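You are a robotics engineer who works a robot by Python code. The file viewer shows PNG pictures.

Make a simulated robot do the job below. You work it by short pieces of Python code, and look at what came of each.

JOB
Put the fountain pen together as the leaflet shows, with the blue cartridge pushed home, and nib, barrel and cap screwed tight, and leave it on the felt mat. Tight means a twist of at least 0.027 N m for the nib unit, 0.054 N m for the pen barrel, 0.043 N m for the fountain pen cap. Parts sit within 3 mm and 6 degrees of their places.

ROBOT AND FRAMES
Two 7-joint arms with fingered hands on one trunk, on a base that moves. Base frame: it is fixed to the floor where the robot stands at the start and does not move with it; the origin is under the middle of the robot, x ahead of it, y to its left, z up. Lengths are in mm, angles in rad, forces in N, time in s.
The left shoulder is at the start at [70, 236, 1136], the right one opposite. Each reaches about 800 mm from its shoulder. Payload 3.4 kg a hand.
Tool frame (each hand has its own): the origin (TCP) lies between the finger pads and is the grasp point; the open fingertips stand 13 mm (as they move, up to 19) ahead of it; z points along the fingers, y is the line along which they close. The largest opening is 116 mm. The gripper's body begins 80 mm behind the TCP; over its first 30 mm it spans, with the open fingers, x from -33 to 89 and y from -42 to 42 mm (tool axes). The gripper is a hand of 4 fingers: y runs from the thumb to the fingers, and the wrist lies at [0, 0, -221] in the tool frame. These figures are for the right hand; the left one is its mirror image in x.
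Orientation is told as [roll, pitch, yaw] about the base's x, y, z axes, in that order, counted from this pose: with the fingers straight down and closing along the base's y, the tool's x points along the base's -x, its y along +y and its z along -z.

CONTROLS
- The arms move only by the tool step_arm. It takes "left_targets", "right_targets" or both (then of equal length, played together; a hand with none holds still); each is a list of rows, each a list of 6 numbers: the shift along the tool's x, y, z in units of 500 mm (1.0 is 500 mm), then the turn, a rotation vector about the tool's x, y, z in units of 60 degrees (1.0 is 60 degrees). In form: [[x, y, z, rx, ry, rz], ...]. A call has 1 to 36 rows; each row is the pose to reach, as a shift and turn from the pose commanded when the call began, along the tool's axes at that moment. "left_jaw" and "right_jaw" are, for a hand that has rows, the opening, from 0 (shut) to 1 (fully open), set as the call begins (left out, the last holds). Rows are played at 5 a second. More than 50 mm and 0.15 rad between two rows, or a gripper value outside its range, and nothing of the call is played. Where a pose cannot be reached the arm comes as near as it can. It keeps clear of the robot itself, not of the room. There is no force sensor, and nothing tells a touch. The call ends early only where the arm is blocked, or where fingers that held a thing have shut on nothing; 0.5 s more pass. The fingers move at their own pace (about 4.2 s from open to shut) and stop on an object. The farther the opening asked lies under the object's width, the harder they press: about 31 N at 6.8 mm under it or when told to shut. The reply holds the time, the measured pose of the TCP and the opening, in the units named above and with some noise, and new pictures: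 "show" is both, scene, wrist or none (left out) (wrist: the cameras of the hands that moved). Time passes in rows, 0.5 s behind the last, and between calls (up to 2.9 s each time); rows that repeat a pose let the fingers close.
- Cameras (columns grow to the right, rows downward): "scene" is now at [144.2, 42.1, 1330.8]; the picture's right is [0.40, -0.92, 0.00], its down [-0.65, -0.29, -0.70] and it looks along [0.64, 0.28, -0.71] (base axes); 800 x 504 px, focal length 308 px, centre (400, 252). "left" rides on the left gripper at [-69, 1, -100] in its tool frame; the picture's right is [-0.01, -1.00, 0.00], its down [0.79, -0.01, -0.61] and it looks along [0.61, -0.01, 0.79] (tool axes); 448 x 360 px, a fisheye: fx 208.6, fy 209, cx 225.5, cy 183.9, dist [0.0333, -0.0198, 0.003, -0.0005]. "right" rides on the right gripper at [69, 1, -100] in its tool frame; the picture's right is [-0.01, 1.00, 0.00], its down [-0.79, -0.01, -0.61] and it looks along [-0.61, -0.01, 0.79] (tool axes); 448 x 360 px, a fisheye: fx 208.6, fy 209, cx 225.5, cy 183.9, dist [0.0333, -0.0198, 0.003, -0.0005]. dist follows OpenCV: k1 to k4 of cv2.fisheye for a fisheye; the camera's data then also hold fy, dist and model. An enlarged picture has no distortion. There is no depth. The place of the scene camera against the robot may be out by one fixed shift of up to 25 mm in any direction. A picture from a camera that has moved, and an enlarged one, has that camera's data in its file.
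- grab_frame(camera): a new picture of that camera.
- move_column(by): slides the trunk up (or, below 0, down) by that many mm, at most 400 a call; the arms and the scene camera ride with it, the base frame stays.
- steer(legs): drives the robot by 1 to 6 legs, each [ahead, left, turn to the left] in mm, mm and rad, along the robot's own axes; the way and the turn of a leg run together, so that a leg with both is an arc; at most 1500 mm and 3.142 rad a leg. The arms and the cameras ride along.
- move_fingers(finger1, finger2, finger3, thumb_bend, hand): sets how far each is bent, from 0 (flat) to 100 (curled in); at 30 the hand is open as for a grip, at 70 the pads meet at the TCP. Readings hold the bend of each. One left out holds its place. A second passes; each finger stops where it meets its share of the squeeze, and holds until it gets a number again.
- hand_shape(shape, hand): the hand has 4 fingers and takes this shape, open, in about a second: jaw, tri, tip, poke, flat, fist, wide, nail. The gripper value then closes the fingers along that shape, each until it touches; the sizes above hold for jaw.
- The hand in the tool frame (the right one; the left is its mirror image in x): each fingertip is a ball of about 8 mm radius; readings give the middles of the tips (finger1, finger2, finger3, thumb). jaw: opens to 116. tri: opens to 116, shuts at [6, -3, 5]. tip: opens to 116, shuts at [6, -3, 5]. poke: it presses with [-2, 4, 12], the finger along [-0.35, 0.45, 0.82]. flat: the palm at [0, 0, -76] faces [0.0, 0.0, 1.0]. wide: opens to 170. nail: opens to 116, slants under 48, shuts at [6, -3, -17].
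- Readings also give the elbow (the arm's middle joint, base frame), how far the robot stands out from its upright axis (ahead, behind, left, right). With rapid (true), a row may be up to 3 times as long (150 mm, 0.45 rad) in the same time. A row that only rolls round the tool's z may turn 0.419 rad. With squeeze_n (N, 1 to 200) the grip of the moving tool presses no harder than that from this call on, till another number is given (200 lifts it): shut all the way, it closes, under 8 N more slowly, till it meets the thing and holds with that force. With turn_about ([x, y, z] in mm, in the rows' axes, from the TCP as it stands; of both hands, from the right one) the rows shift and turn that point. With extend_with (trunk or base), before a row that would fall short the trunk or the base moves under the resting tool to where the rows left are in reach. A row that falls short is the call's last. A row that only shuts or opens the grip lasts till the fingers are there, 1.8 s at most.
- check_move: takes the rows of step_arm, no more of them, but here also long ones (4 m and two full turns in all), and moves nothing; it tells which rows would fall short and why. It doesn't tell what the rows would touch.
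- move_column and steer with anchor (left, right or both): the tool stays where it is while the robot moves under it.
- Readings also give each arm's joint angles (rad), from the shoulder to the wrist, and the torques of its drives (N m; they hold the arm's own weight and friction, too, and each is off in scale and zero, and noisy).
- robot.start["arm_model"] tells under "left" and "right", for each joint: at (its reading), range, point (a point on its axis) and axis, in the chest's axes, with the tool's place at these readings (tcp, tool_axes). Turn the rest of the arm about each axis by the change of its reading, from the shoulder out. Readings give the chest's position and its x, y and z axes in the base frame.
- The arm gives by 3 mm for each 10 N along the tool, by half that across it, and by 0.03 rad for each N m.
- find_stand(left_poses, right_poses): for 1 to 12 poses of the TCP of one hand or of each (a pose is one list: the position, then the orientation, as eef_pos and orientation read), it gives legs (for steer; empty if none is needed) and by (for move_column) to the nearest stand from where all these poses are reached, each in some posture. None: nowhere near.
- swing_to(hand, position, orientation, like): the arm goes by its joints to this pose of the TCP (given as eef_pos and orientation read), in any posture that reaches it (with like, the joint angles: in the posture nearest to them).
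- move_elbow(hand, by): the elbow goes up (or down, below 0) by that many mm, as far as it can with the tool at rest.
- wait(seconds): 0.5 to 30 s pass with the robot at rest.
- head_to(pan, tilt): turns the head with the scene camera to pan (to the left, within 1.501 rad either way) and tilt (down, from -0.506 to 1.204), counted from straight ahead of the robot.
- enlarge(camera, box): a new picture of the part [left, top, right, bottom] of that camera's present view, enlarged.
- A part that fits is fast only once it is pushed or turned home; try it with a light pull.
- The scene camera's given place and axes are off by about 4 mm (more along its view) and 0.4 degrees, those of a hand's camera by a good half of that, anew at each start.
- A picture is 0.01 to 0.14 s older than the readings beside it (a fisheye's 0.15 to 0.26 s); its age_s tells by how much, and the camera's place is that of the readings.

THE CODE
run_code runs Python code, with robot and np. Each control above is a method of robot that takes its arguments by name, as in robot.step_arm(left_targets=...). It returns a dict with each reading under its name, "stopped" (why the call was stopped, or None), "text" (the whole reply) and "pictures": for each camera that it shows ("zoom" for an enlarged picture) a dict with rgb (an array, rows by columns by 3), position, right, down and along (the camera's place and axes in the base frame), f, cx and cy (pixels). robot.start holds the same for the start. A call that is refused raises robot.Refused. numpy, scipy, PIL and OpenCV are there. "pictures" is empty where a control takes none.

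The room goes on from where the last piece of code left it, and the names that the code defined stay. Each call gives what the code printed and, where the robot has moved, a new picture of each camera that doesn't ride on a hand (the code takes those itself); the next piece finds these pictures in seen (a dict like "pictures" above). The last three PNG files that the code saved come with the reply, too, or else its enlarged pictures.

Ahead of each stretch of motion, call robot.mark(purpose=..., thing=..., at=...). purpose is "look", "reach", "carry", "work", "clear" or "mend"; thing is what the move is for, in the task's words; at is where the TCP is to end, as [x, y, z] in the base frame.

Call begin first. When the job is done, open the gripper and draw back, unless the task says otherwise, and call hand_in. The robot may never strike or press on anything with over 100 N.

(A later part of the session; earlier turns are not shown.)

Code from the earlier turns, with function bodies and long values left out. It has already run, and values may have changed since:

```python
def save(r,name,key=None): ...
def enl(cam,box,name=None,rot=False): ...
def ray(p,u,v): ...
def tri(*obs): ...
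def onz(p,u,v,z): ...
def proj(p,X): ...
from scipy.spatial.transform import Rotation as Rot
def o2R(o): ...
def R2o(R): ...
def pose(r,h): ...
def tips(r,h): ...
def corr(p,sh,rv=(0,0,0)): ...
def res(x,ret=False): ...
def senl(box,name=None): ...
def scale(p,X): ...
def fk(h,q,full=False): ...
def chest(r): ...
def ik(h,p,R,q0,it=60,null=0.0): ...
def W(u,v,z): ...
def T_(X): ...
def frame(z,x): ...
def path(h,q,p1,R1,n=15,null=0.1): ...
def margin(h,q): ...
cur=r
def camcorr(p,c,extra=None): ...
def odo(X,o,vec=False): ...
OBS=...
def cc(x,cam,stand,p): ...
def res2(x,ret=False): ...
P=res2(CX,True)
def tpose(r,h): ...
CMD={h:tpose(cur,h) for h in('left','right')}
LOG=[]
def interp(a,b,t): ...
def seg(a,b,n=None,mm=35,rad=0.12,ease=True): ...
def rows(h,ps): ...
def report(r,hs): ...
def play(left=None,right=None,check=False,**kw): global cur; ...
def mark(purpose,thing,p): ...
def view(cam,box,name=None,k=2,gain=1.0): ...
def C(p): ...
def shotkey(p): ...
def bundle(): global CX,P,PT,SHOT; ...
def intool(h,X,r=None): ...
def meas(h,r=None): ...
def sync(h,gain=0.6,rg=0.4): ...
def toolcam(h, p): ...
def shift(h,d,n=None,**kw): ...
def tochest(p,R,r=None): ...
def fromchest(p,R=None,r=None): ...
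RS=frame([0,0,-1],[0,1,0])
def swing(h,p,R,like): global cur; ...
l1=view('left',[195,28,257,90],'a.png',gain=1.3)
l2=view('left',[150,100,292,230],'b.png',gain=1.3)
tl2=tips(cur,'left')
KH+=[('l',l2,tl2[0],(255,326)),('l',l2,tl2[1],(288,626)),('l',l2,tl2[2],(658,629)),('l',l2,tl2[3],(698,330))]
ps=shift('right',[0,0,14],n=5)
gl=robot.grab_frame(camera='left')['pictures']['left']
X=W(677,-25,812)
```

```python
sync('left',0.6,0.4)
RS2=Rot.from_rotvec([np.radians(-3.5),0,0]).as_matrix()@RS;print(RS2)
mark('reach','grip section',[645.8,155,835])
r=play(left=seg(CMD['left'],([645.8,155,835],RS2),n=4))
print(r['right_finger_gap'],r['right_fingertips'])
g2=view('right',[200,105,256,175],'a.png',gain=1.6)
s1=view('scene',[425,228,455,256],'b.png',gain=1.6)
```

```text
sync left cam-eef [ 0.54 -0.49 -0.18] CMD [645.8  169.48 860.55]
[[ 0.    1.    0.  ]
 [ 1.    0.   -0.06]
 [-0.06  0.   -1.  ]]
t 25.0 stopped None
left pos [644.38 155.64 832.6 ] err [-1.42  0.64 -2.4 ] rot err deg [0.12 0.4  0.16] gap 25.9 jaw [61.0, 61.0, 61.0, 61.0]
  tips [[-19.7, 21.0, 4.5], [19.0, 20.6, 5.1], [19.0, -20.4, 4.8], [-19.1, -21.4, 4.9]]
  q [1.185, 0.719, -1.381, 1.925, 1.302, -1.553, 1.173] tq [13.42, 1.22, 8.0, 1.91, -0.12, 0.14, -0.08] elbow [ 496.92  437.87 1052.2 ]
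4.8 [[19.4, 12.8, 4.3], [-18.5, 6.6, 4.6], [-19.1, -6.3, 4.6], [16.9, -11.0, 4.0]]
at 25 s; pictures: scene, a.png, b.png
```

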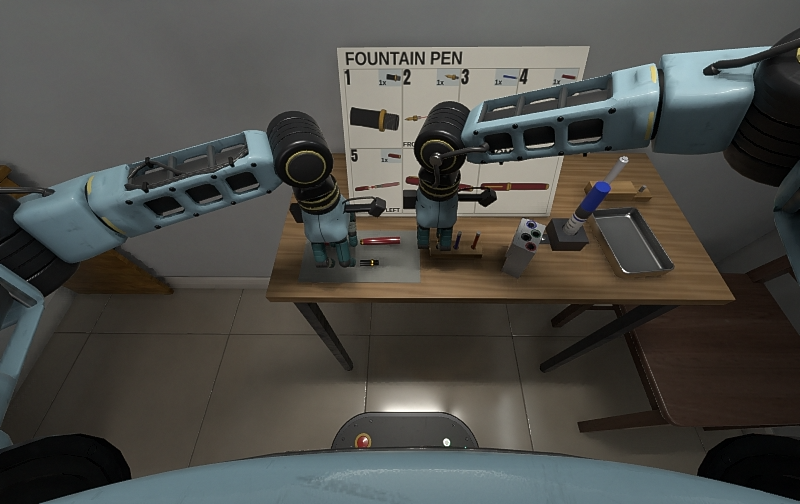

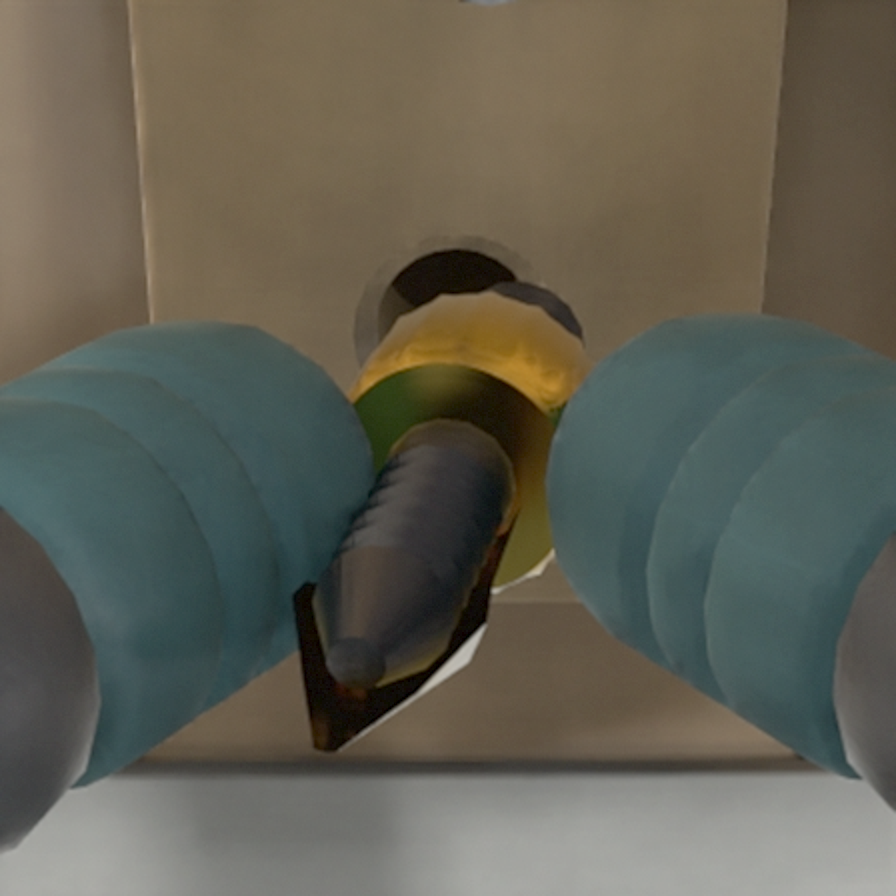

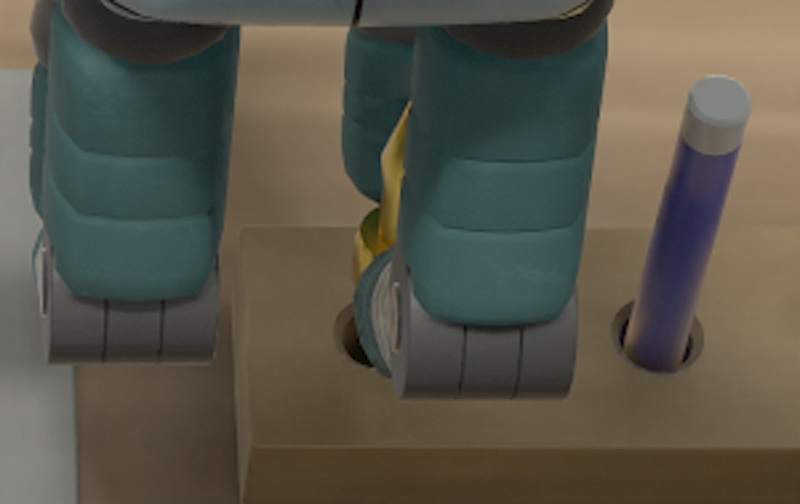

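```python
from scipy.interpolate import PchipInterpolator
def spline(wps,ts,n,ease=True):
    # smooth path through waypoints [(p,R)] at fractions ts
    Pp=PchipInterpolator(ts,np.array([w[0] for w in wps],float))
    ang=np.r_[0,np.cumsum([Rot.from_matrix(b[1]@a[1].T).magnitude()+1e-9 for a,b in zip(wps,wps[1:])])]
    Ap=PchipInterpolator(ts,ang);out=[]
    for t in np.linspace(0,1,n+1)[1:]:
        a=float(Ap(t));i=min(max(np.searchsorted(ang,a)-1,0),len(wps)-2)
        R=interp((np.zeros(3),wps[i][1]),(np.zeros(3),wps[i+1][1]),(a-ang[i])/(ang[i+1]-ang[i]))[1]
        out.append((Pp(t),R))
    return out
def steps(h,ps):
    a=[CMD[h]]+ps
    return round(max(np.linalg.norm(x[0]-y[0]) for x,y in zip(a,a[1:])),1),round(max(Rot.from_matrix(x[1]@y[1].T).magnitude() for x,y in zip(a,a[1:])),3)
def Rdown(az): return frame([0,0,-1],[np.cos(np.radians(az)),np.sin(np.radians(az)),0])
n=26
pr=spline([CMD['right'],(CMD['right'][0]+[0,-3,62],CMD['right'][1]),([645,-55,915],Rdown(-35)),([630,-65,925],Rdown(40))],[0,.2,.55,1],n)
PB=np.array([19.,0,4.3])
gL=(np.array([645.85,111.8,782+10.3+12])-RS2@PB,RS2)
pl=spline([CMD['left'],(CMD['left'][0]+[0,-2,0],RS2),(gL[0]+[0,4,14],RS2),gL,gL],[0,.4,.8,.96,1],n)
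print(steps('right',pr),steps('left',pl))
play(left=pl,right=pr,check=True)
mark('reach','grip section',gL[0])
r=play(left=pl,right=pr)
g2=view('right',[200,105,256,175],'a.png',gain=1.6)
l1=view('left',[180,125,272,215],'b.png',gain=1.6)
s1=view('scene',[335,235,415,285],'c.png',gain=1.4)
print(meas('left'))
for k in ('secF','secR'): print(k,proj(C(l1),P[k][0]))
for t in tips(cur,'left'): print(proj(C(l1),t),8/scale(C(l1),t))
```

```text
(np.float64(15.0), 0.14) (np.float64(7.7), 0.0)
every row is in reach
left fingertips at the last pose, as now bent (base frame): [[634.0, 219.0, 805.0], [626.0, 256.0, 803.0], [585.0, 247.0, 803.0], [593.0, 210.0, 805.0]]
right fingertips at the last pose, as now bent (base frame): [[652.0, 82.0, 920.0], [624.0, 56.0, 919.0], [614.0, 63.0, 919.0], [633.0, 96.0, 920.0]]
t 31.4 stopped None
left pos [644.95  91.75 808.6 ] err [-0.9  -1.34 -1.15] rot err deg [0.12 0.4  0.16] gap 25.9 jaw [61.0, 61.0, 61.0, 61.0]
  tips [[-19.7, 21.0, 4.5], [19.0, 20.6, 5.1], [19.0, -20.4, 4.8], [-19.1, -21.4, 4.9]]
  q [1.15, 0.504, -1.426, 1.789, 1.22, -1.531, 1.253] tq [15.16, 0.52, 7.97, 2.3, -0.02, 0.05, -0.09] elbow [ 523.77  385.07 1038.4 ]
right pos [631.98 -65.85 924.5 ] err [ 1.98 -0.85 -0.5 ] rot err deg [ 0.22  0.18 -0.01] gap 4.8 tip [67.0, 71.0, 71.0, 67.0]
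  tips [[19.4, 12.8, 4.3], [-18.5, 6.6, 4.6], [-19.1, -6.3, 4.6], [16.9, -11.0, 4.0]]
  q [1.857, 0.677, -1.843, 1.993, -1.403, 1.398, -0.993] tq [10.45, 1.12, 5.94, -1.81, -0.07, 0.02, 0.03] elbow [ 514.29 -342.95 1194.9 ]
(array([644.98,  90.53, 808.66]), array([[-0.  ,  1.  , -0.01],
       [ 1.  ,  0.  , -0.06],
       [-0.06, -0.01, -1.  ]]), array([ 0.07, -2.45,  0.11]))
secF [425.53 756.11]
secR [428.52 386.86]
[ 87.36 212.72] 134.97834146309836
[151.07 701.41] 111.80669965477209
[724.35 706.73] 111.91698358618123
[800.25 222.45] 134.06693696616486
at 31 s; pictures: scene, a.png, b.png, c.png
```

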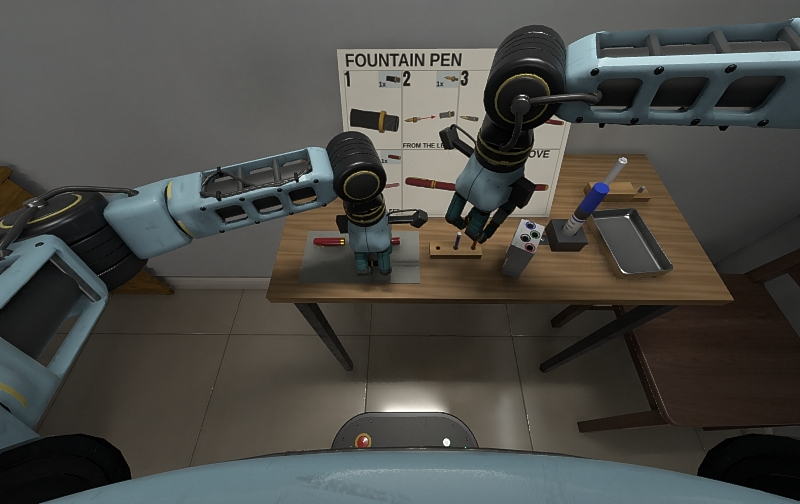

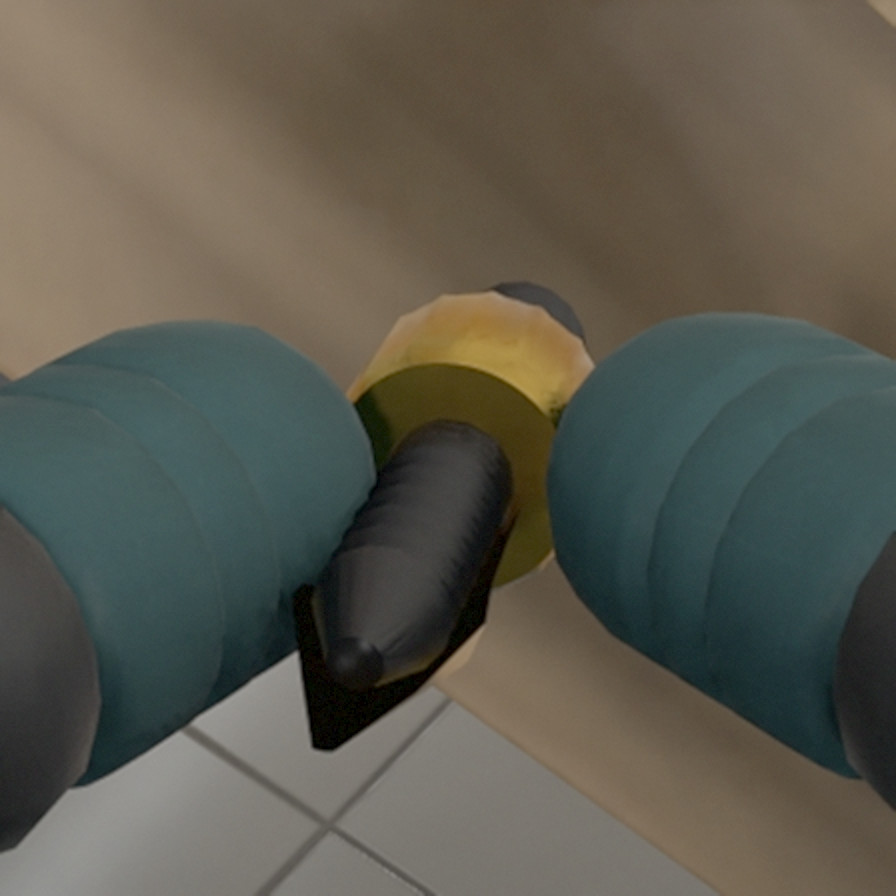

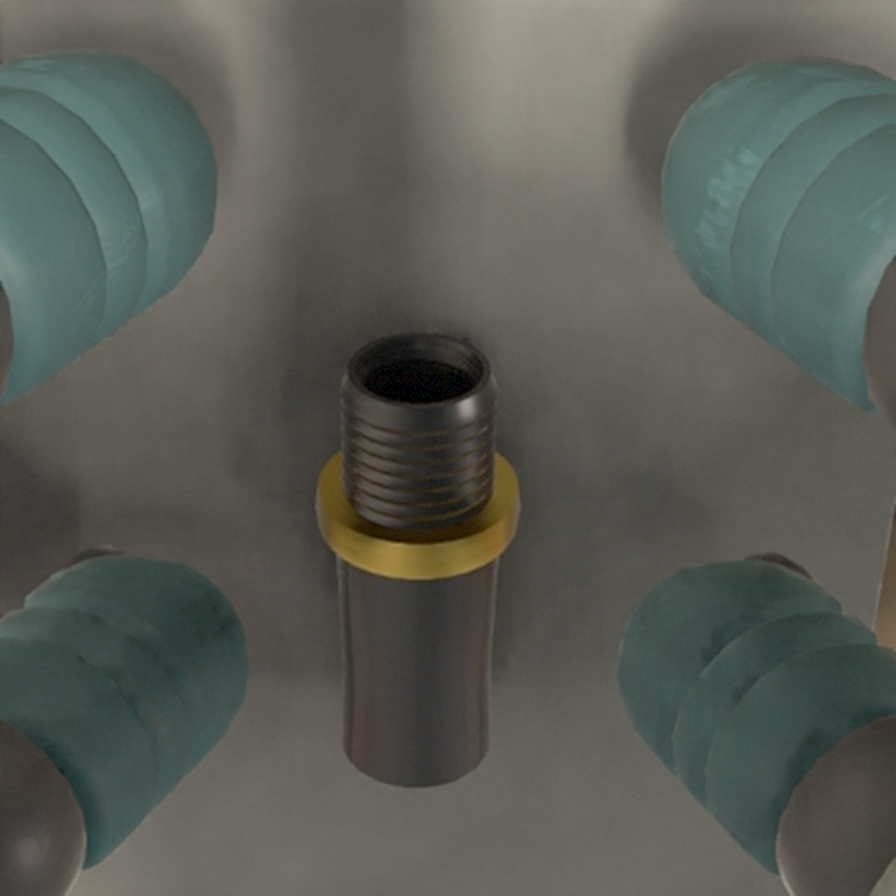

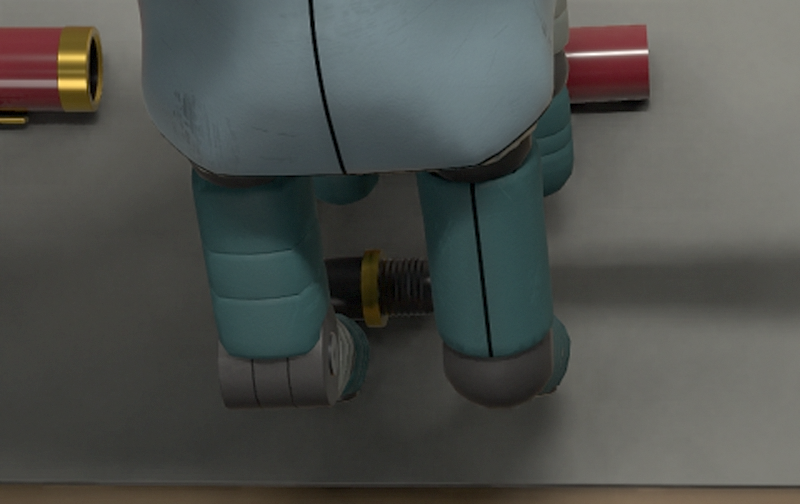

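```python
tc=toolcam('left',l1)
for z in (17,18,19,20,21):
    print(z,'ring dia',np.linalg.norm(onz(tc,316,500,z)-onz(tc,520,500,z)).round(2),'rear',onz(tc,419.5,368,z),'ring rear face',onz(tc,418,493,z),'front',onz(tc,416.5,742,z))
print(onz(tc,137,666,4.8),onz(tc,730,671,4.8),onz(tc,82,186,4.8),onz(tc,797,193,4.8))
```

```text
17 ring dia 15.0 rear [ 0.86  1.42 17.  ] ring rear face [11.49  1.55 17.  ] front [35.97  1.73 17.  ]
18 ring dia 15.13 rear [ 1.46  1.43 18.  ] ring rear face [12.18  1.56 18.  ] front [36.87  1.74 18.  ]
19 ring dia 15.25 rear [ 2.06  1.44 19.  ] ring rear face [12.87  1.57 19.  ] front [37.77  1.75 19.  ]
20 ring dia 15.38 rear [ 2.66  1.45 20.  ] ring rear face [13.56  1.58 20.  ] front [38.67  1.77 20.  ]
21 ring dia 15.51 rear [ 3.26  1.46 21.  ] ring rear face [14.25  1.6  21.  ] front [39.57  1.78 21.  ]
[17.94 21.2   4.8 ] [ 18.16 -20.55   4.8 ] [-18.81  21.14   4.8 ] [-18.59 -21.03   4.8 ]
at 31 s; pictures: none, as the robot has not moved
```

```python
def tshift(h,d,**kw): return shift(h,CMD[h][1]@np.array(d,float),**kw)
def fingers(h,**kw):
    global cur
    r=robot.move_fingers(hand=h,**kw);cur=r;LOG.append(r);report(r,[h]);return r
ps=tshift('left',[2.7,1.2,10.0],n=3)
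mark('reach','grip section',ps[-1][0])
r=play(left=ps+ps[-1:])
l0=view('left',[180,125,272,215],'a.png',gain=1.6)
```

```text
t 32.4 stopped None
left pos [646.93  95.51 798.3 ] err [-0.12  0.33 -1.31] rot err deg [0.12 0.4  0.16] gap 25.9 jaw [61.0, 61.0, 61.0, 61.0]
  tips [[-19.7, 21.0, 4.5], [19.0, 20.6, 5.1], [19.0, -20.4, 4.8], [-19.1, -21.4, 4.9]]
  q [1.136, 0.51, -1.435, 1.773, 1.206, -1.511, 1.237] tq [13.97, -0.24, 7.52, 1.93, -0.11, 0.15, -0.1] elbow [ 519.94  385.83 1032.  ]
at 32 s; pictures: scene, a.png
```

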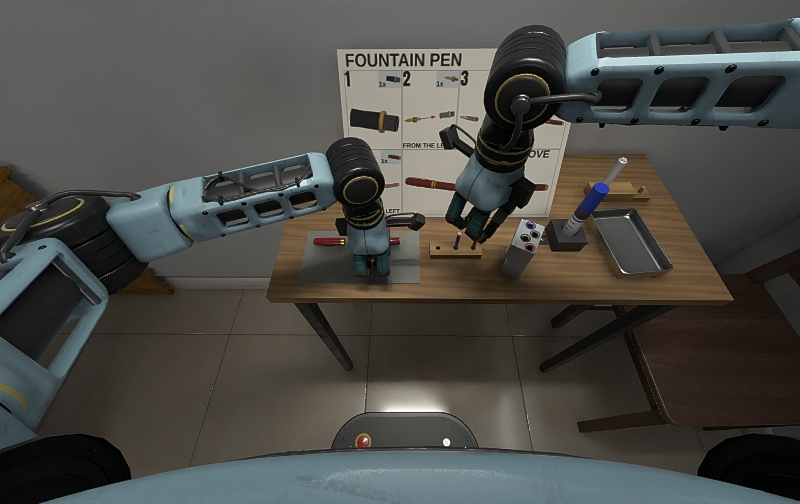

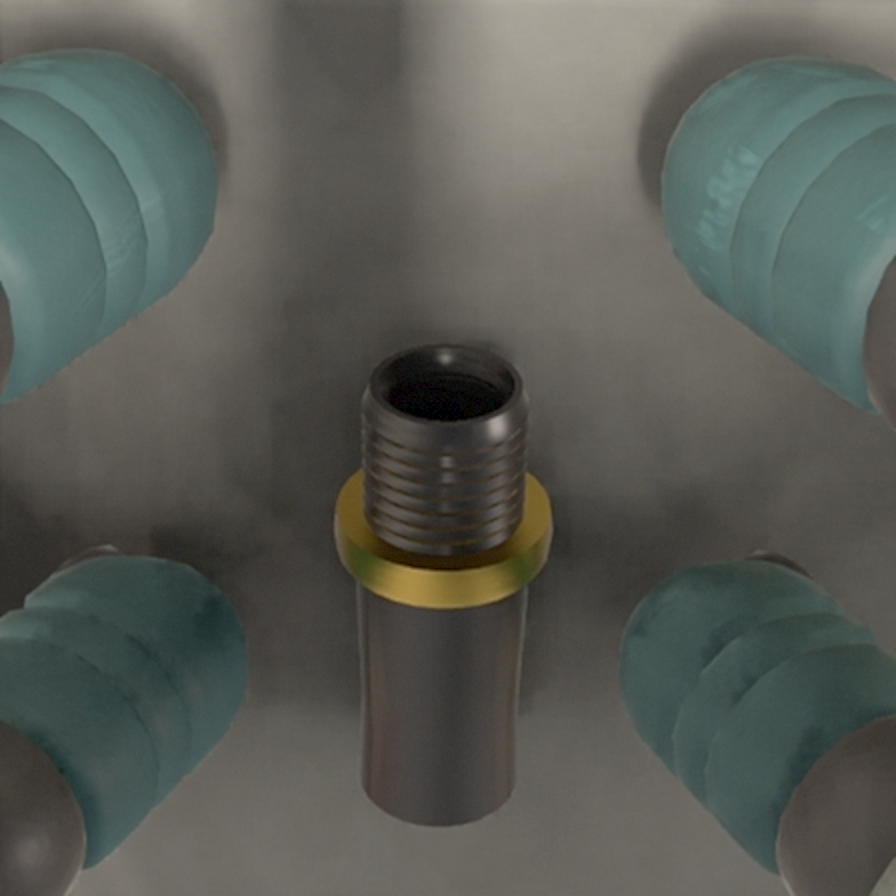

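```python
tc=toolcam('left',l0)
for z in (6,7,8,9):
    print(z,'ring dia',np.linalg.norm(onz(tc,335,526,z)-onz(tc,553,526,z)).round(2),'rear',onz(tc,446.5,383,z),'front',onz(tc,438,780,z))
r=fingers('left',finger2=76,finger3=76)
l1=view('left',[180,125,272,215],'a.png',gain=1.6)
s1=view('scene',[335,235,415,285],'c.png',gain=1.4)
```

```text
6 ring dia 14.69 rear [-4.46 -0.59  6.  ] front [30.13 -0.22  6.  ]
7 ring dia 14.83 rear [-3.85 -0.59  7.  ] front [31.07 -0.23  7.  ]
8 ring dia 14.97 rear [-3.24 -0.6   8.  ] front [32.01 -0.23  8.  ]
9 ring dia 15.1 rear [-2.62 -0.61  9.  ] front [32.94 -0.23  9.  ]
t 33.3 stopped None
left pos [646.88  95.32 798.6 ] err [-0.17  0.14 -1.01] rot err deg [0.12 0.4  0.16] gap 27.2 fingers [61.0, 70.0, 70.0, 61.0]
  tips [[-19.7, 21.0, 4.5], [18.9, 8.7, 1.8], [19.7, -8.4, 2.2], [-19.1, -21.4, 4.9]]
  q [1.136, 0.508, -1.435, 1.773, 1.206, -1.511, 1.237] tq [14.33, -0.1, 7.61, 1.99, -0.08, 0.1, -0.06] elbow [ 519.74  386.29 1034.1 ]
at 33 s; pictures: scene, a.png, c.png
```

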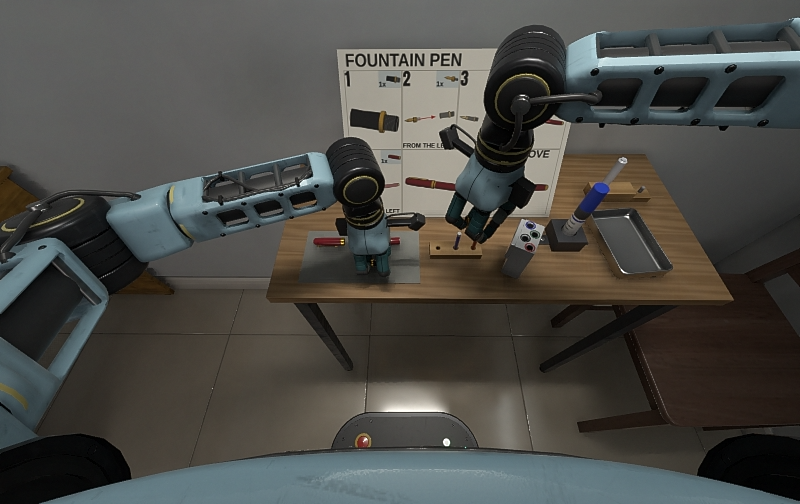

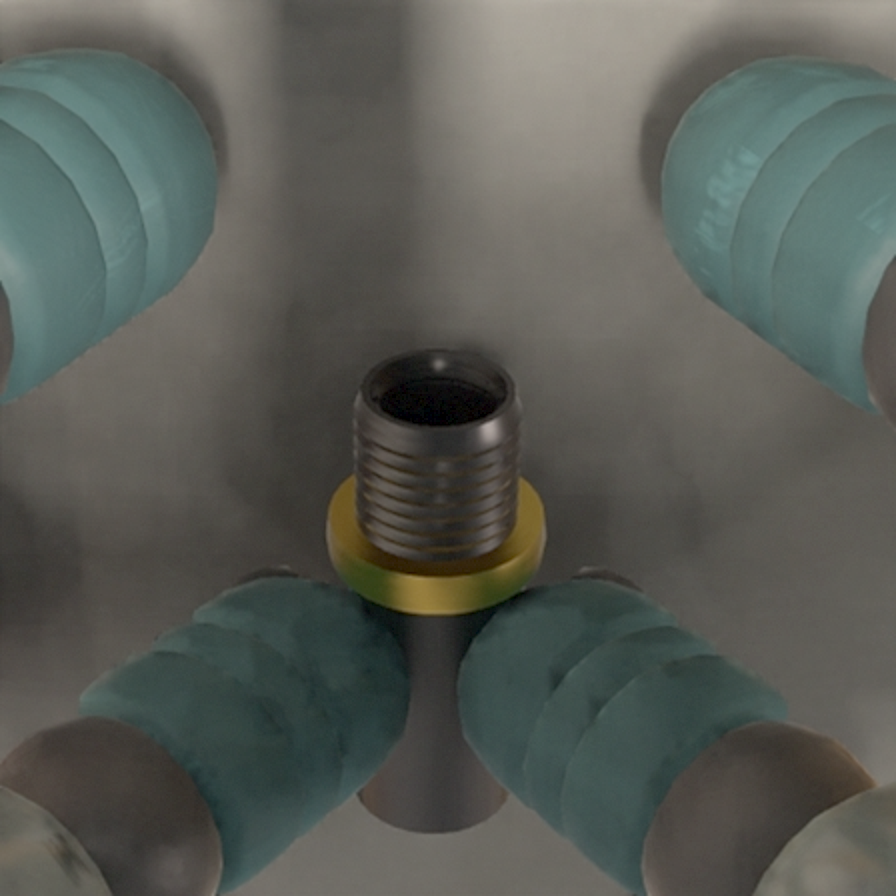

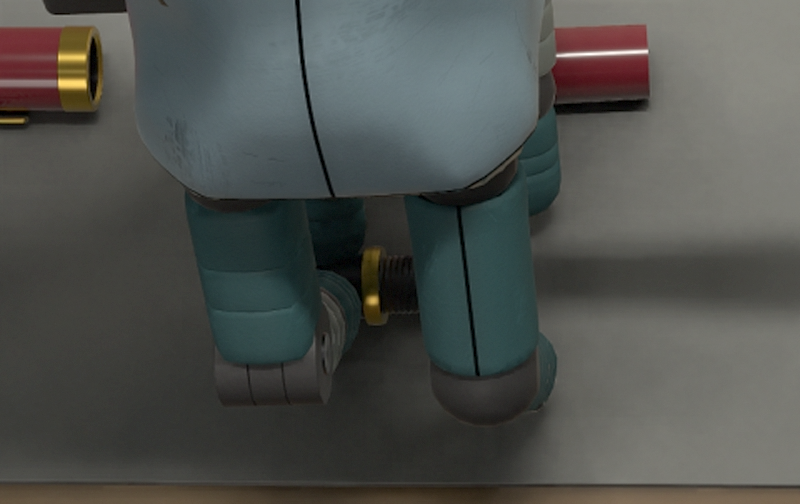

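```python
ps=shift('left',[0,0,3],n=1)
mark('carry','grip section',ps[-1][0])
r=play(left=ps*2)
l1=view('left',[180,125,272,215],'a.png',gain=1.6)
s1=view('scene',[350,245,400,280],'c.png',gain=1.6)
g=robot.grab_frame(camera='right')['pictures']['right'];print(proj(g,W(646,110,790)))
```

```text
t 34.0 stopped None
left pos [647.19  94.43 802.6 ] err [ 0.14 -0.76 -0.01] rot err deg [0.12 0.4  0.04] gap 27.2 fingers [61.0, 72.0, 72.0, 61.0]
  tips [[-19.7, 21.0, 4.5], [18.6, 4.3, -0.3], [19.1, -5.0, 0.4], [-19.1, -21.4, 4.9]]
  q [1.141, 0.508, -1.429, 1.777, 1.211, -1.52, 1.237] tq [14.13, 1.19, 7.05, 1.25, -0.25, 0.09, -0.12] elbow [ 519.7   388.86 1034.8 ]
[110.23  14.25]
at 34 s; pictures: scene, a.png, c.png
```

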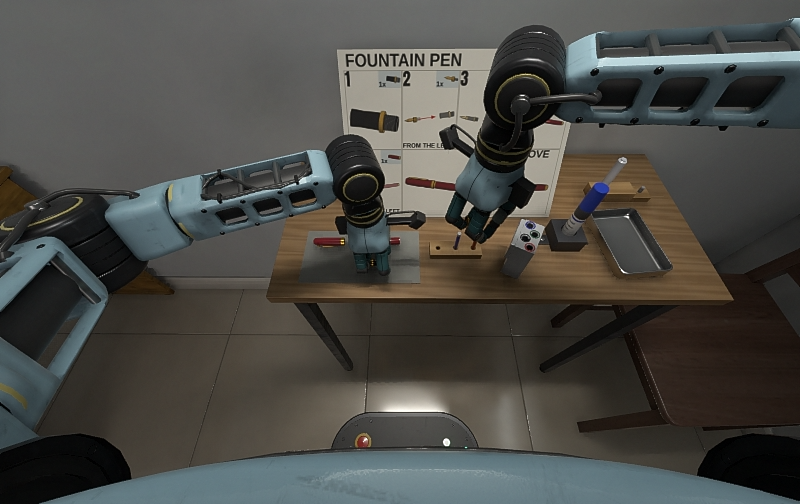

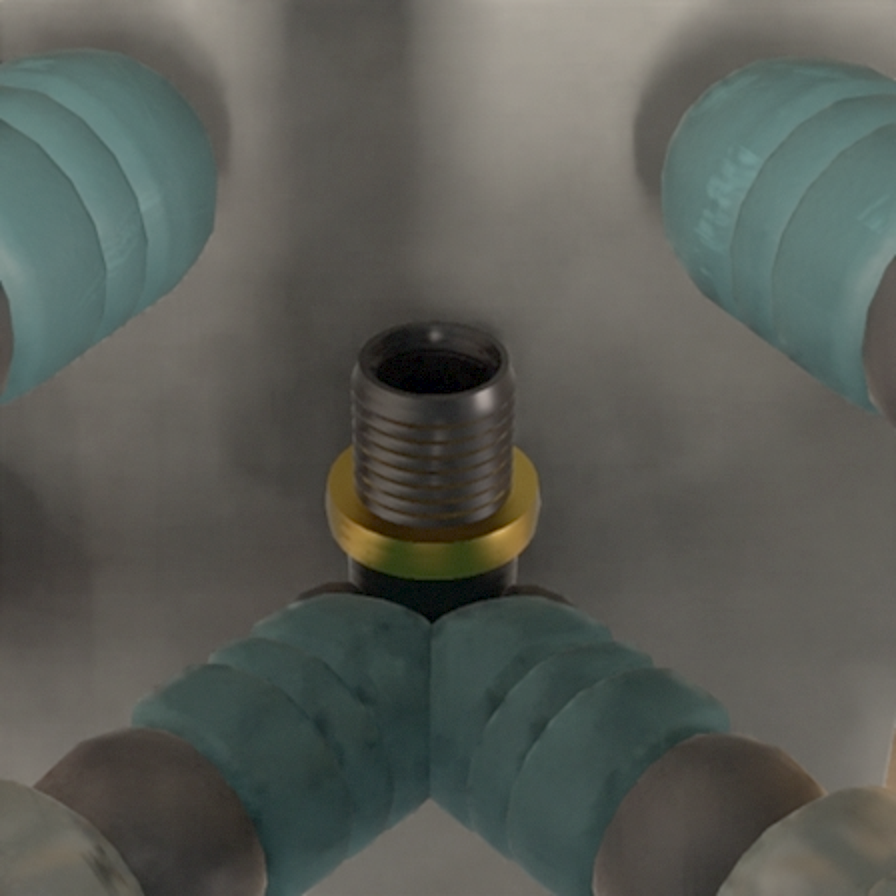

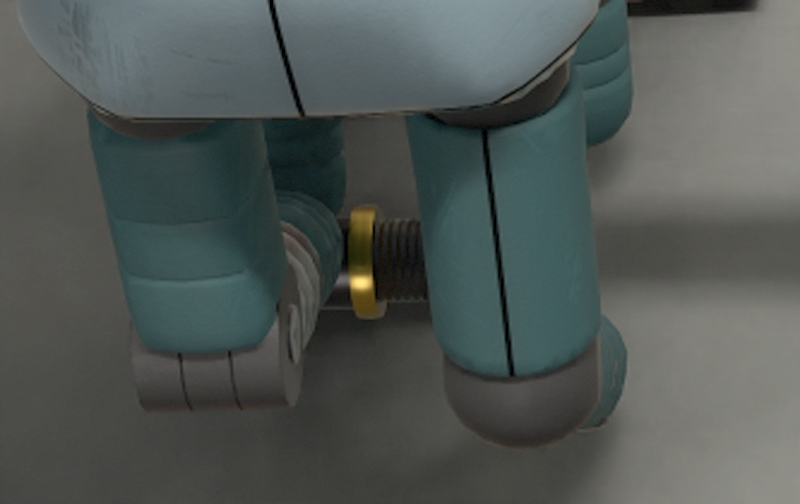

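```python
c0=CMD['left']
mark('mend','grip section',c0[0]+[0,0,22])
r=play(left=[c0]*2+shift('left',[0,0,22],n=3),left_jaw=50/116)
r=robot.hand_shape(shape='nail',hand='left');cur=r;report(r,['left'])
c1_=CMD['left']
ps=spline([c1_,(c1_[0]+[0,0,-2],c1_[1]),c0,c0],[0,.65,.95,1],17)
mark('reach','grip section',c0[0])
r=play(left=ps,left_jaw=24/116)
l0=view('left',[160,125,292,245],'a.png',gain=1.6)
s1=view('scene',[335,235,415,285],'c.png',gain=1.4)
g=view('right',[85,0,150,55],'b.png',gain=1.6)
```

```text
t 35.9 stopped None
left pos [645.    94.72 824.3 ] err [-2.05 -0.47 -0.31] rot err deg [0.12 0.4  0.04] gap 49.9 jaw [53.0, 53.0, 53.0, 53.0]
  tips [[-18.9, 32.9, 5.1], [18.7, 33.1, 4.9], [19.6, -33.3, 4.7], [-18.8, -32.2, 4.9]]
  q [1.169, 0.52, -1.398, 1.812, 1.246, -1.564, 1.251] tq [15.16, -0.2, 7.98, 2.17, -0.01, 0.04, -0.03] elbow [ 521.69  388.1  1045.1 ]
t 36.8 stopped None
left pos [644.88  94.64 824.3 ] err [-2.17 -0.54 -0.31] rot err deg [0.12 0.4  0.04] gap 114.7 nail [31.0, 31.0, 31.0, 30.0]
  tips [[-18.9, 64.3, 5.2], [19.2, 64.9, 5.1], [19.7, -65.3, 5.2], [-18.7, -66.2, 5.1]]
  q [1.169, 0.52, -1.398, 1.812, 1.246, -1.564, 1.251] tq [14.59, 0.3, 7.86, 1.97, -0.07, 0.1, -0.07] elbow [ 521.69  388.1  1045.1 ]
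t 42.0 stopped None
left pos [647.55  95.58 800.8 ] err [ 0.5   0.39 -1.81] rot err deg [0.12 0.4  0.16] gap 24.3 nail [66.0, 67.0, 67.0, 48.0]
  tips [[-19.3, 19.6, -18.3], [19.6, 20.3, -17.9], [19.1, -19.6, -17.6], [-19.6, -19.9, -17.3]]
  q [1.147, 0.511, -1.44, 1.773, 1.215, -1.51, 1.237] tq [15.06, 0.57, 7.58, 2.27, -0.01, 0.14, -0.03] elbow [ 523.78  391.02 1034.  ]
at 42 s; pictures: scene, a.png, c.png, b.png
```

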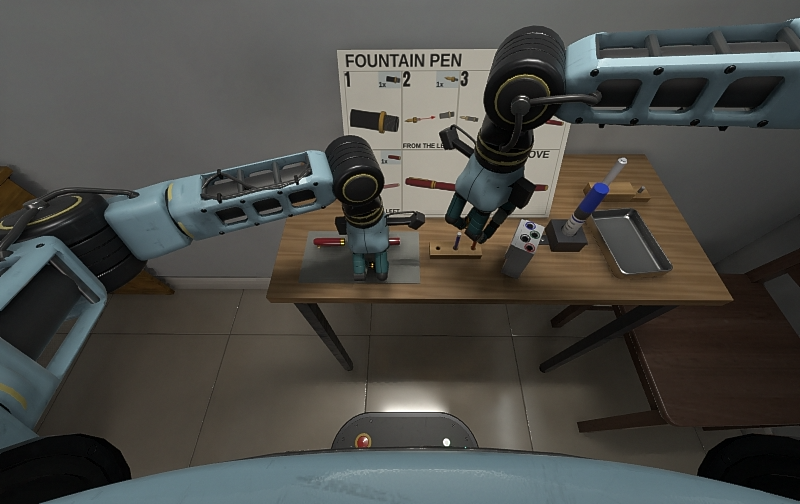

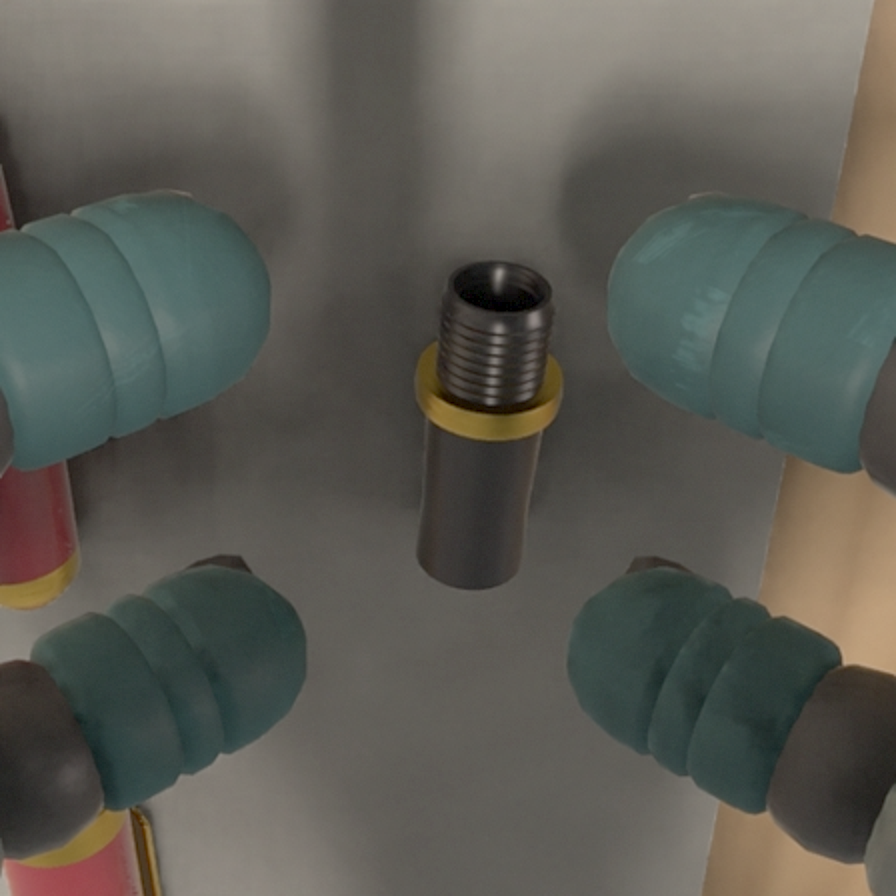

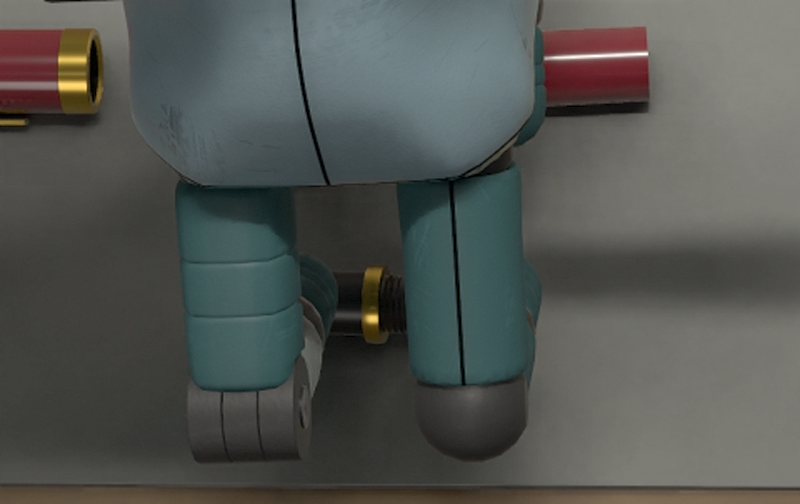

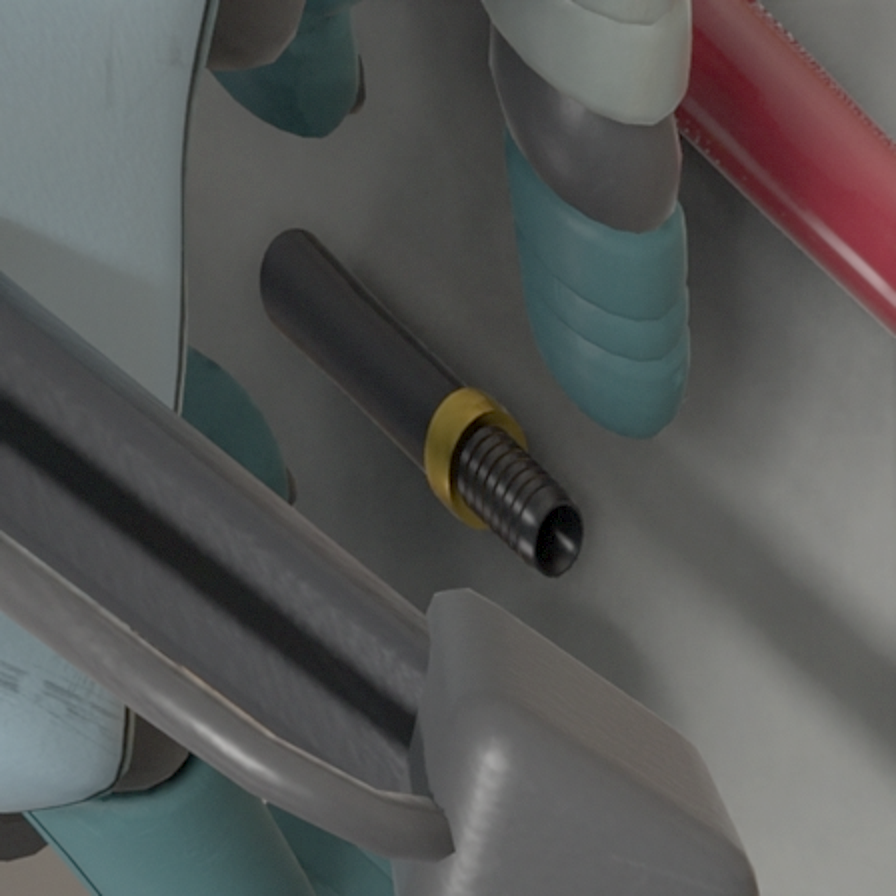

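```python
tc=toolcam('left',l0)
for z in (10,11,12,13):
    print(z,'ring dia',np.linalg.norm(onz(tc,415,383,z)-onz(tc,564,386,z)).round(2),'rear',onz(tc,499,287,z),'front',onz(tc,470,556,z))
print(onz(tc,219,655,-18.5),onz(tc,656,657,-18.5))
a=onz(tc,499,287,11.5);b=onz(tc,470,556,11.5);d=(b-a)/np.linalg.norm(b-a);g=b-15*d;yaw=np.arctan2(d[1],d[0]);print(g,np.degrees(yaw))
p0,Rr=CMD['left'];Rn=Rr@Rot.from_rotvec([0,0,yaw]).as_matrix()
ball=np.array([17.2,0.2,-17.7])
tg=(p0+Rr@np.array([g[0],g[1],-17.7+25])-Rn@ball,Rn);print(tg[0]-p0)
ps=seg(CMD['left'],tg,n=5)
mark('reach','grip section',tg[0])
r=play(left=ps+ps[-1:])
l0=view('left',[180,150,272,242],'a.png',gain=1.6)
g=view('right',[85,0,150,55],'b.png',gain=1.6)
```

```text
10 ring dia 15.11 rear [-3.75 -5.54 10.  ] front [31.14 -3.38 10.  ]
11 ring dia 15.24 rear [-3.15 -5.59 11.  ] front [32.06 -3.42 11.  ]
12 ring dia 15.38 rear [-2.55 -5.64 12.  ] front [32.97 -3.45 12.  ]
13 ring dia 15.52 rear [-1.95 -5.69 13.  ] front [33.88 -3.48 13.  ]
[ 17.11  19.53 -18.5 ] [ 17.09 -19.2  -18.5 ]
[17.54 -4.36 11.5 ] 3.53006652024408
[ -5.61  -1.14 -24.98]
t 43.4 stopped None
left pos [641.95  93.46 777.6 ] err [ 0.52 -0.58 -0.03] rot err deg [ 0.34 -0.09  0.05] gap 24.3 nail [66.0, 67.0, 67.0, 48.0]
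  tips [[-19.3, 19.6, -18.3], [19.6, 20.3, -17.9], [19.1, -19.6, -17.6], [-19.6, -19.9, -17.3]]
  q [1.112, 0.504, -1.477, 1.761, 1.166, -1.463, 1.183] tq [13.75, -0.23, 7.38, 2.0, -0.12, 0.15, -0.1] elbow [ 518.43  385.04 1025.6 ]
at 43 s; pictures: scene, a.png, b.png
```

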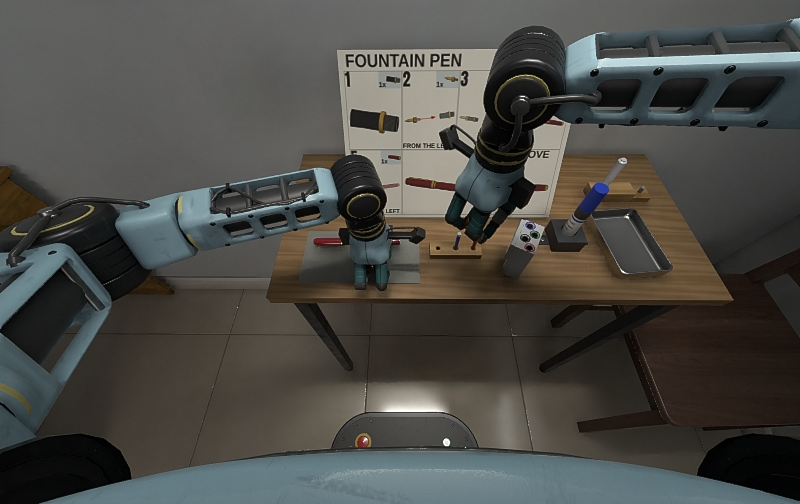

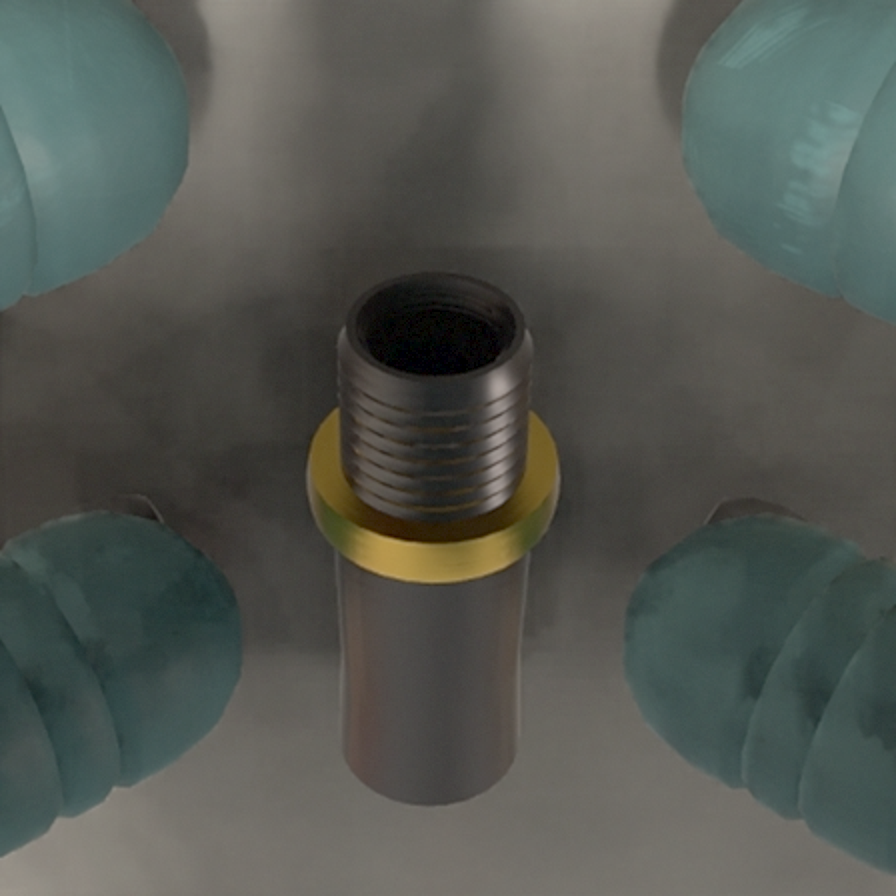

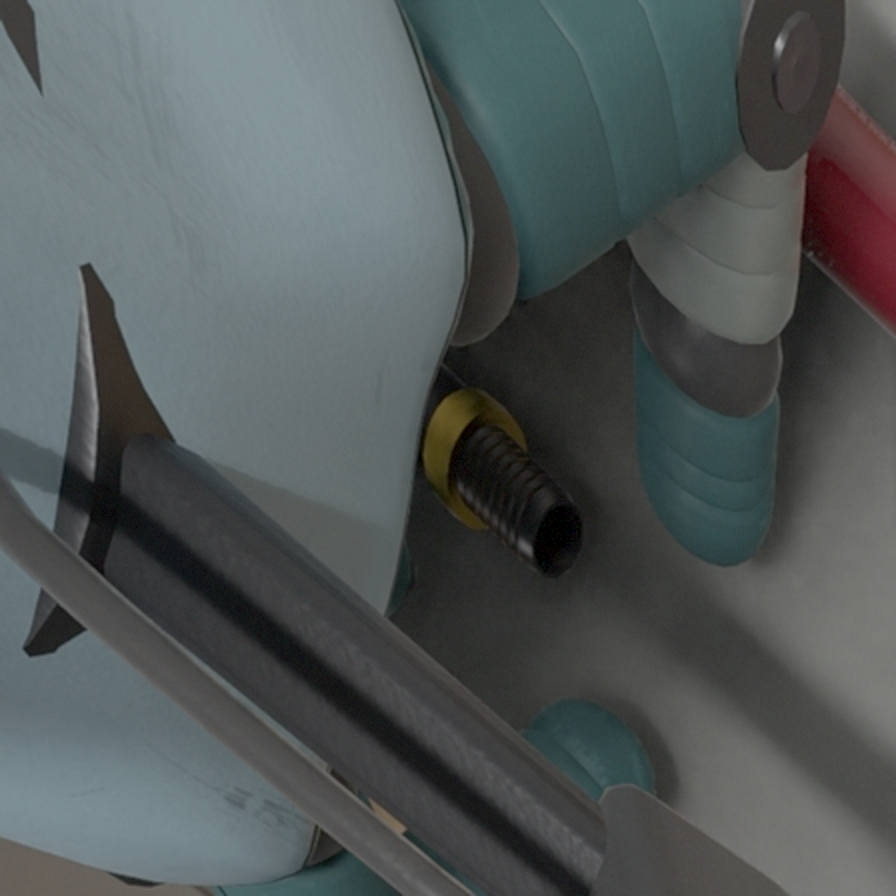

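```python
tc=toolcam('left',l0)
for z in (-15,-14,-13,-12):
    print(z,'ring dia',np.linalg.norm(onz(tc,307,480,z)-onz(tc,561,481,z)).round(2),'rear',onz(tc,435,324,z),'front',onz(tc,429,748,z))
ps=tshift('left',[0,0,4],n=2)
r=play(left=ps+ps[-1:])
l0=view('left',[180,150,272,242],'a.png',gain=1.6)
g=view('right',[85,0,150,55],'b.png',gain=1.6)
```

```text
-15 ring dia 14.91 rear [ -4.86  -0.05 -15.  ] front [ 30.29   0.16 -15.  ]
-14 ring dia 15.09 rear [ -4.1   -0.05 -14.  ] front [ 31.46   0.16 -14.  ]
-13 ring dia 15.26 rear [ -3.35  -0.05 -13.  ] front [ 32.63   0.16 -13.  ]
-12 ring dia 15.44 rear [ -2.59  -0.06 -12.  ] front [ 33.8    0.16 -12.  ]
t 44.6 stopped None
left pos [640.53  93.06 774.2 ] err [-0.91 -0.74  0.56] rot err deg [ 0.33 -0.15  0.11] gap 24.5 nail [66.0, 67.0, 67.0, 48.0]
  tips [[-19.3, 19.6, -18.3], [19.6, 20.3, -17.9], [19.4, -18.7, -16.9], [-19.6, -19.9, -17.3]]
  q [1.107, 0.503, -1.48, 1.758, 1.161, -1.459, 1.183] tq [12.8, 0.45, 5.73, 1.38, -0.19, 0.04, -0.06] elbow [ 519.2   388.46 1025.2 ]
at 45 s; pictures: scene, a.png, b.png
```

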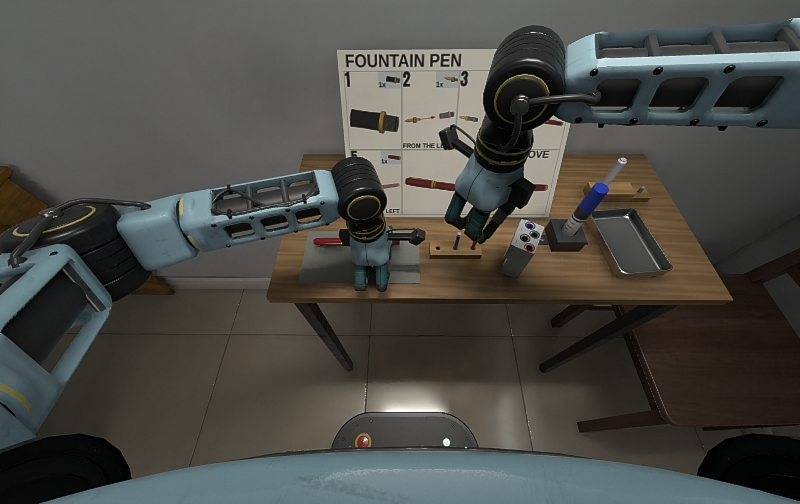

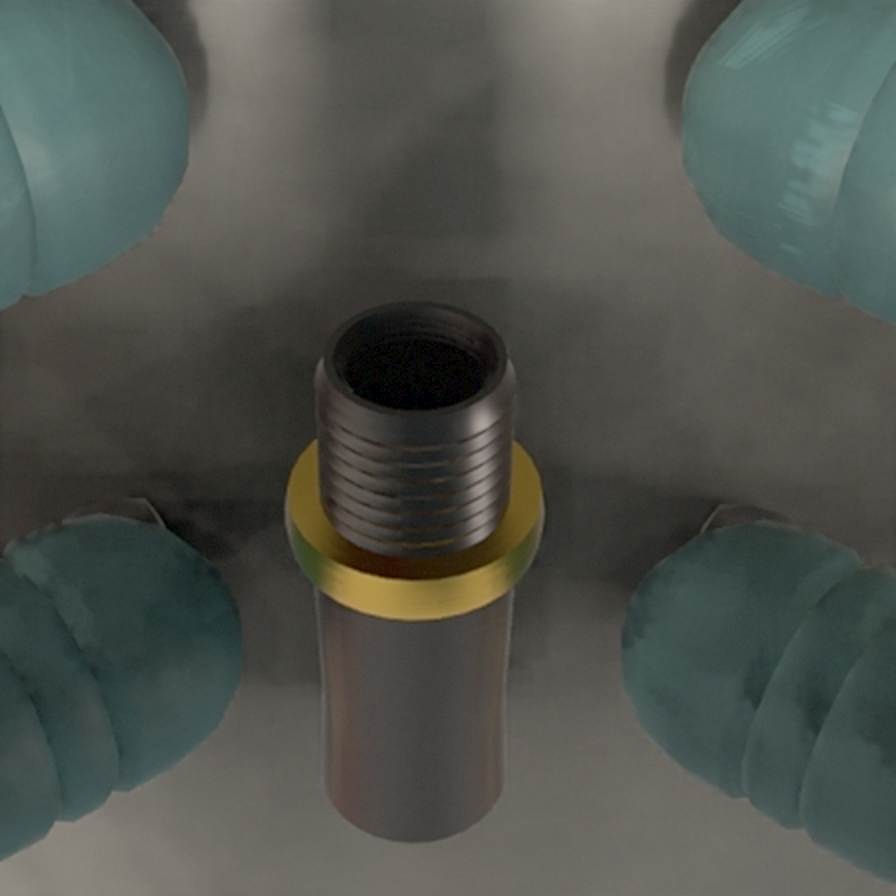

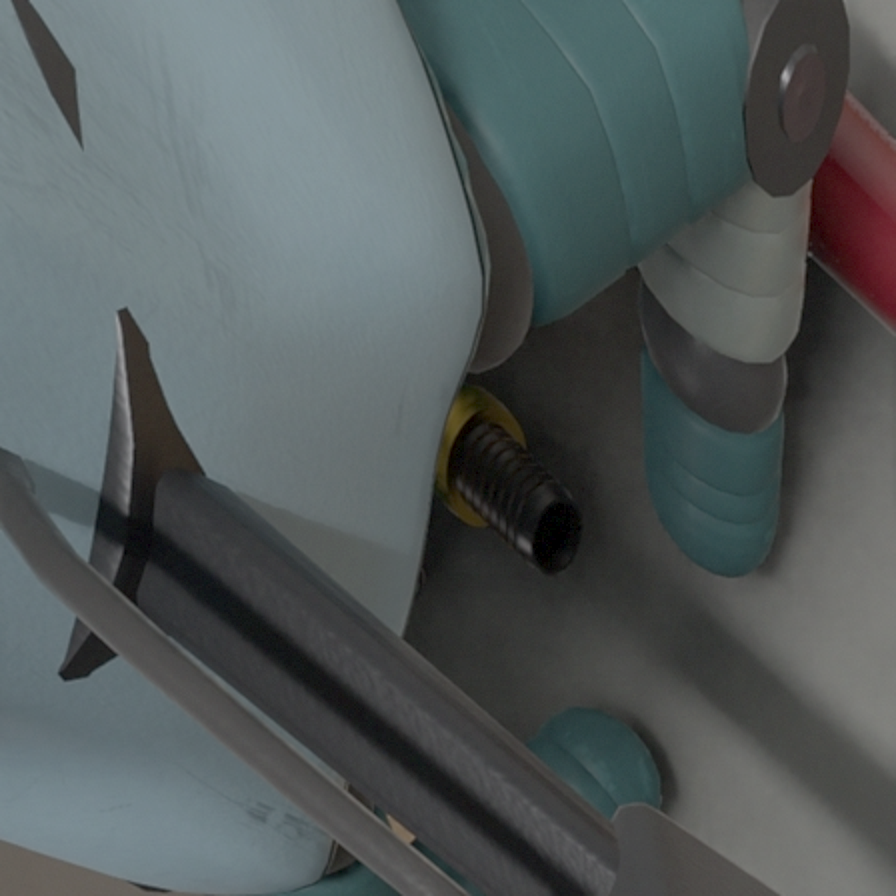

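```python
r=play(left=[CMD['left']],left_jaw=0,squeeze_n=6)
l0=view('left',[180,150,272,242],'a.png',gain=1.6)
print(r['right_finger_gap'],r['right_fingertips'])
```

```text
t 46.2 stopped None
left pos [640.89  93.29 774.1 ] err [-0.55 -0.51  0.46] rot err deg [ 0.33 -0.15  0.11] gap 2.5 nail [76.0, 73.0, 73.0, 54.0]
  tips [[-19.5, 7.0, -17.7], [19.7, 11.5, -17.5], [19.0, -11.8, -17.6], [-17.9, -7.2, -17.3]]
  q [1.107, 0.503, -1.48, 1.758, 1.161, -1.459, 1.183] tq [12.18, 0.65, 5.73, 1.69, -0.02, 0.1, -0.04] elbow [ 519.2   388.46 1025.2 ]
5.8 [[18.8, 11.9, 3.6], [-18.5, 6.6, 4.6], [-19.1, -6.3, 4.6], [16.9, -11.0, 4.0]]
at 46 s; pictures: scene, a.png
```

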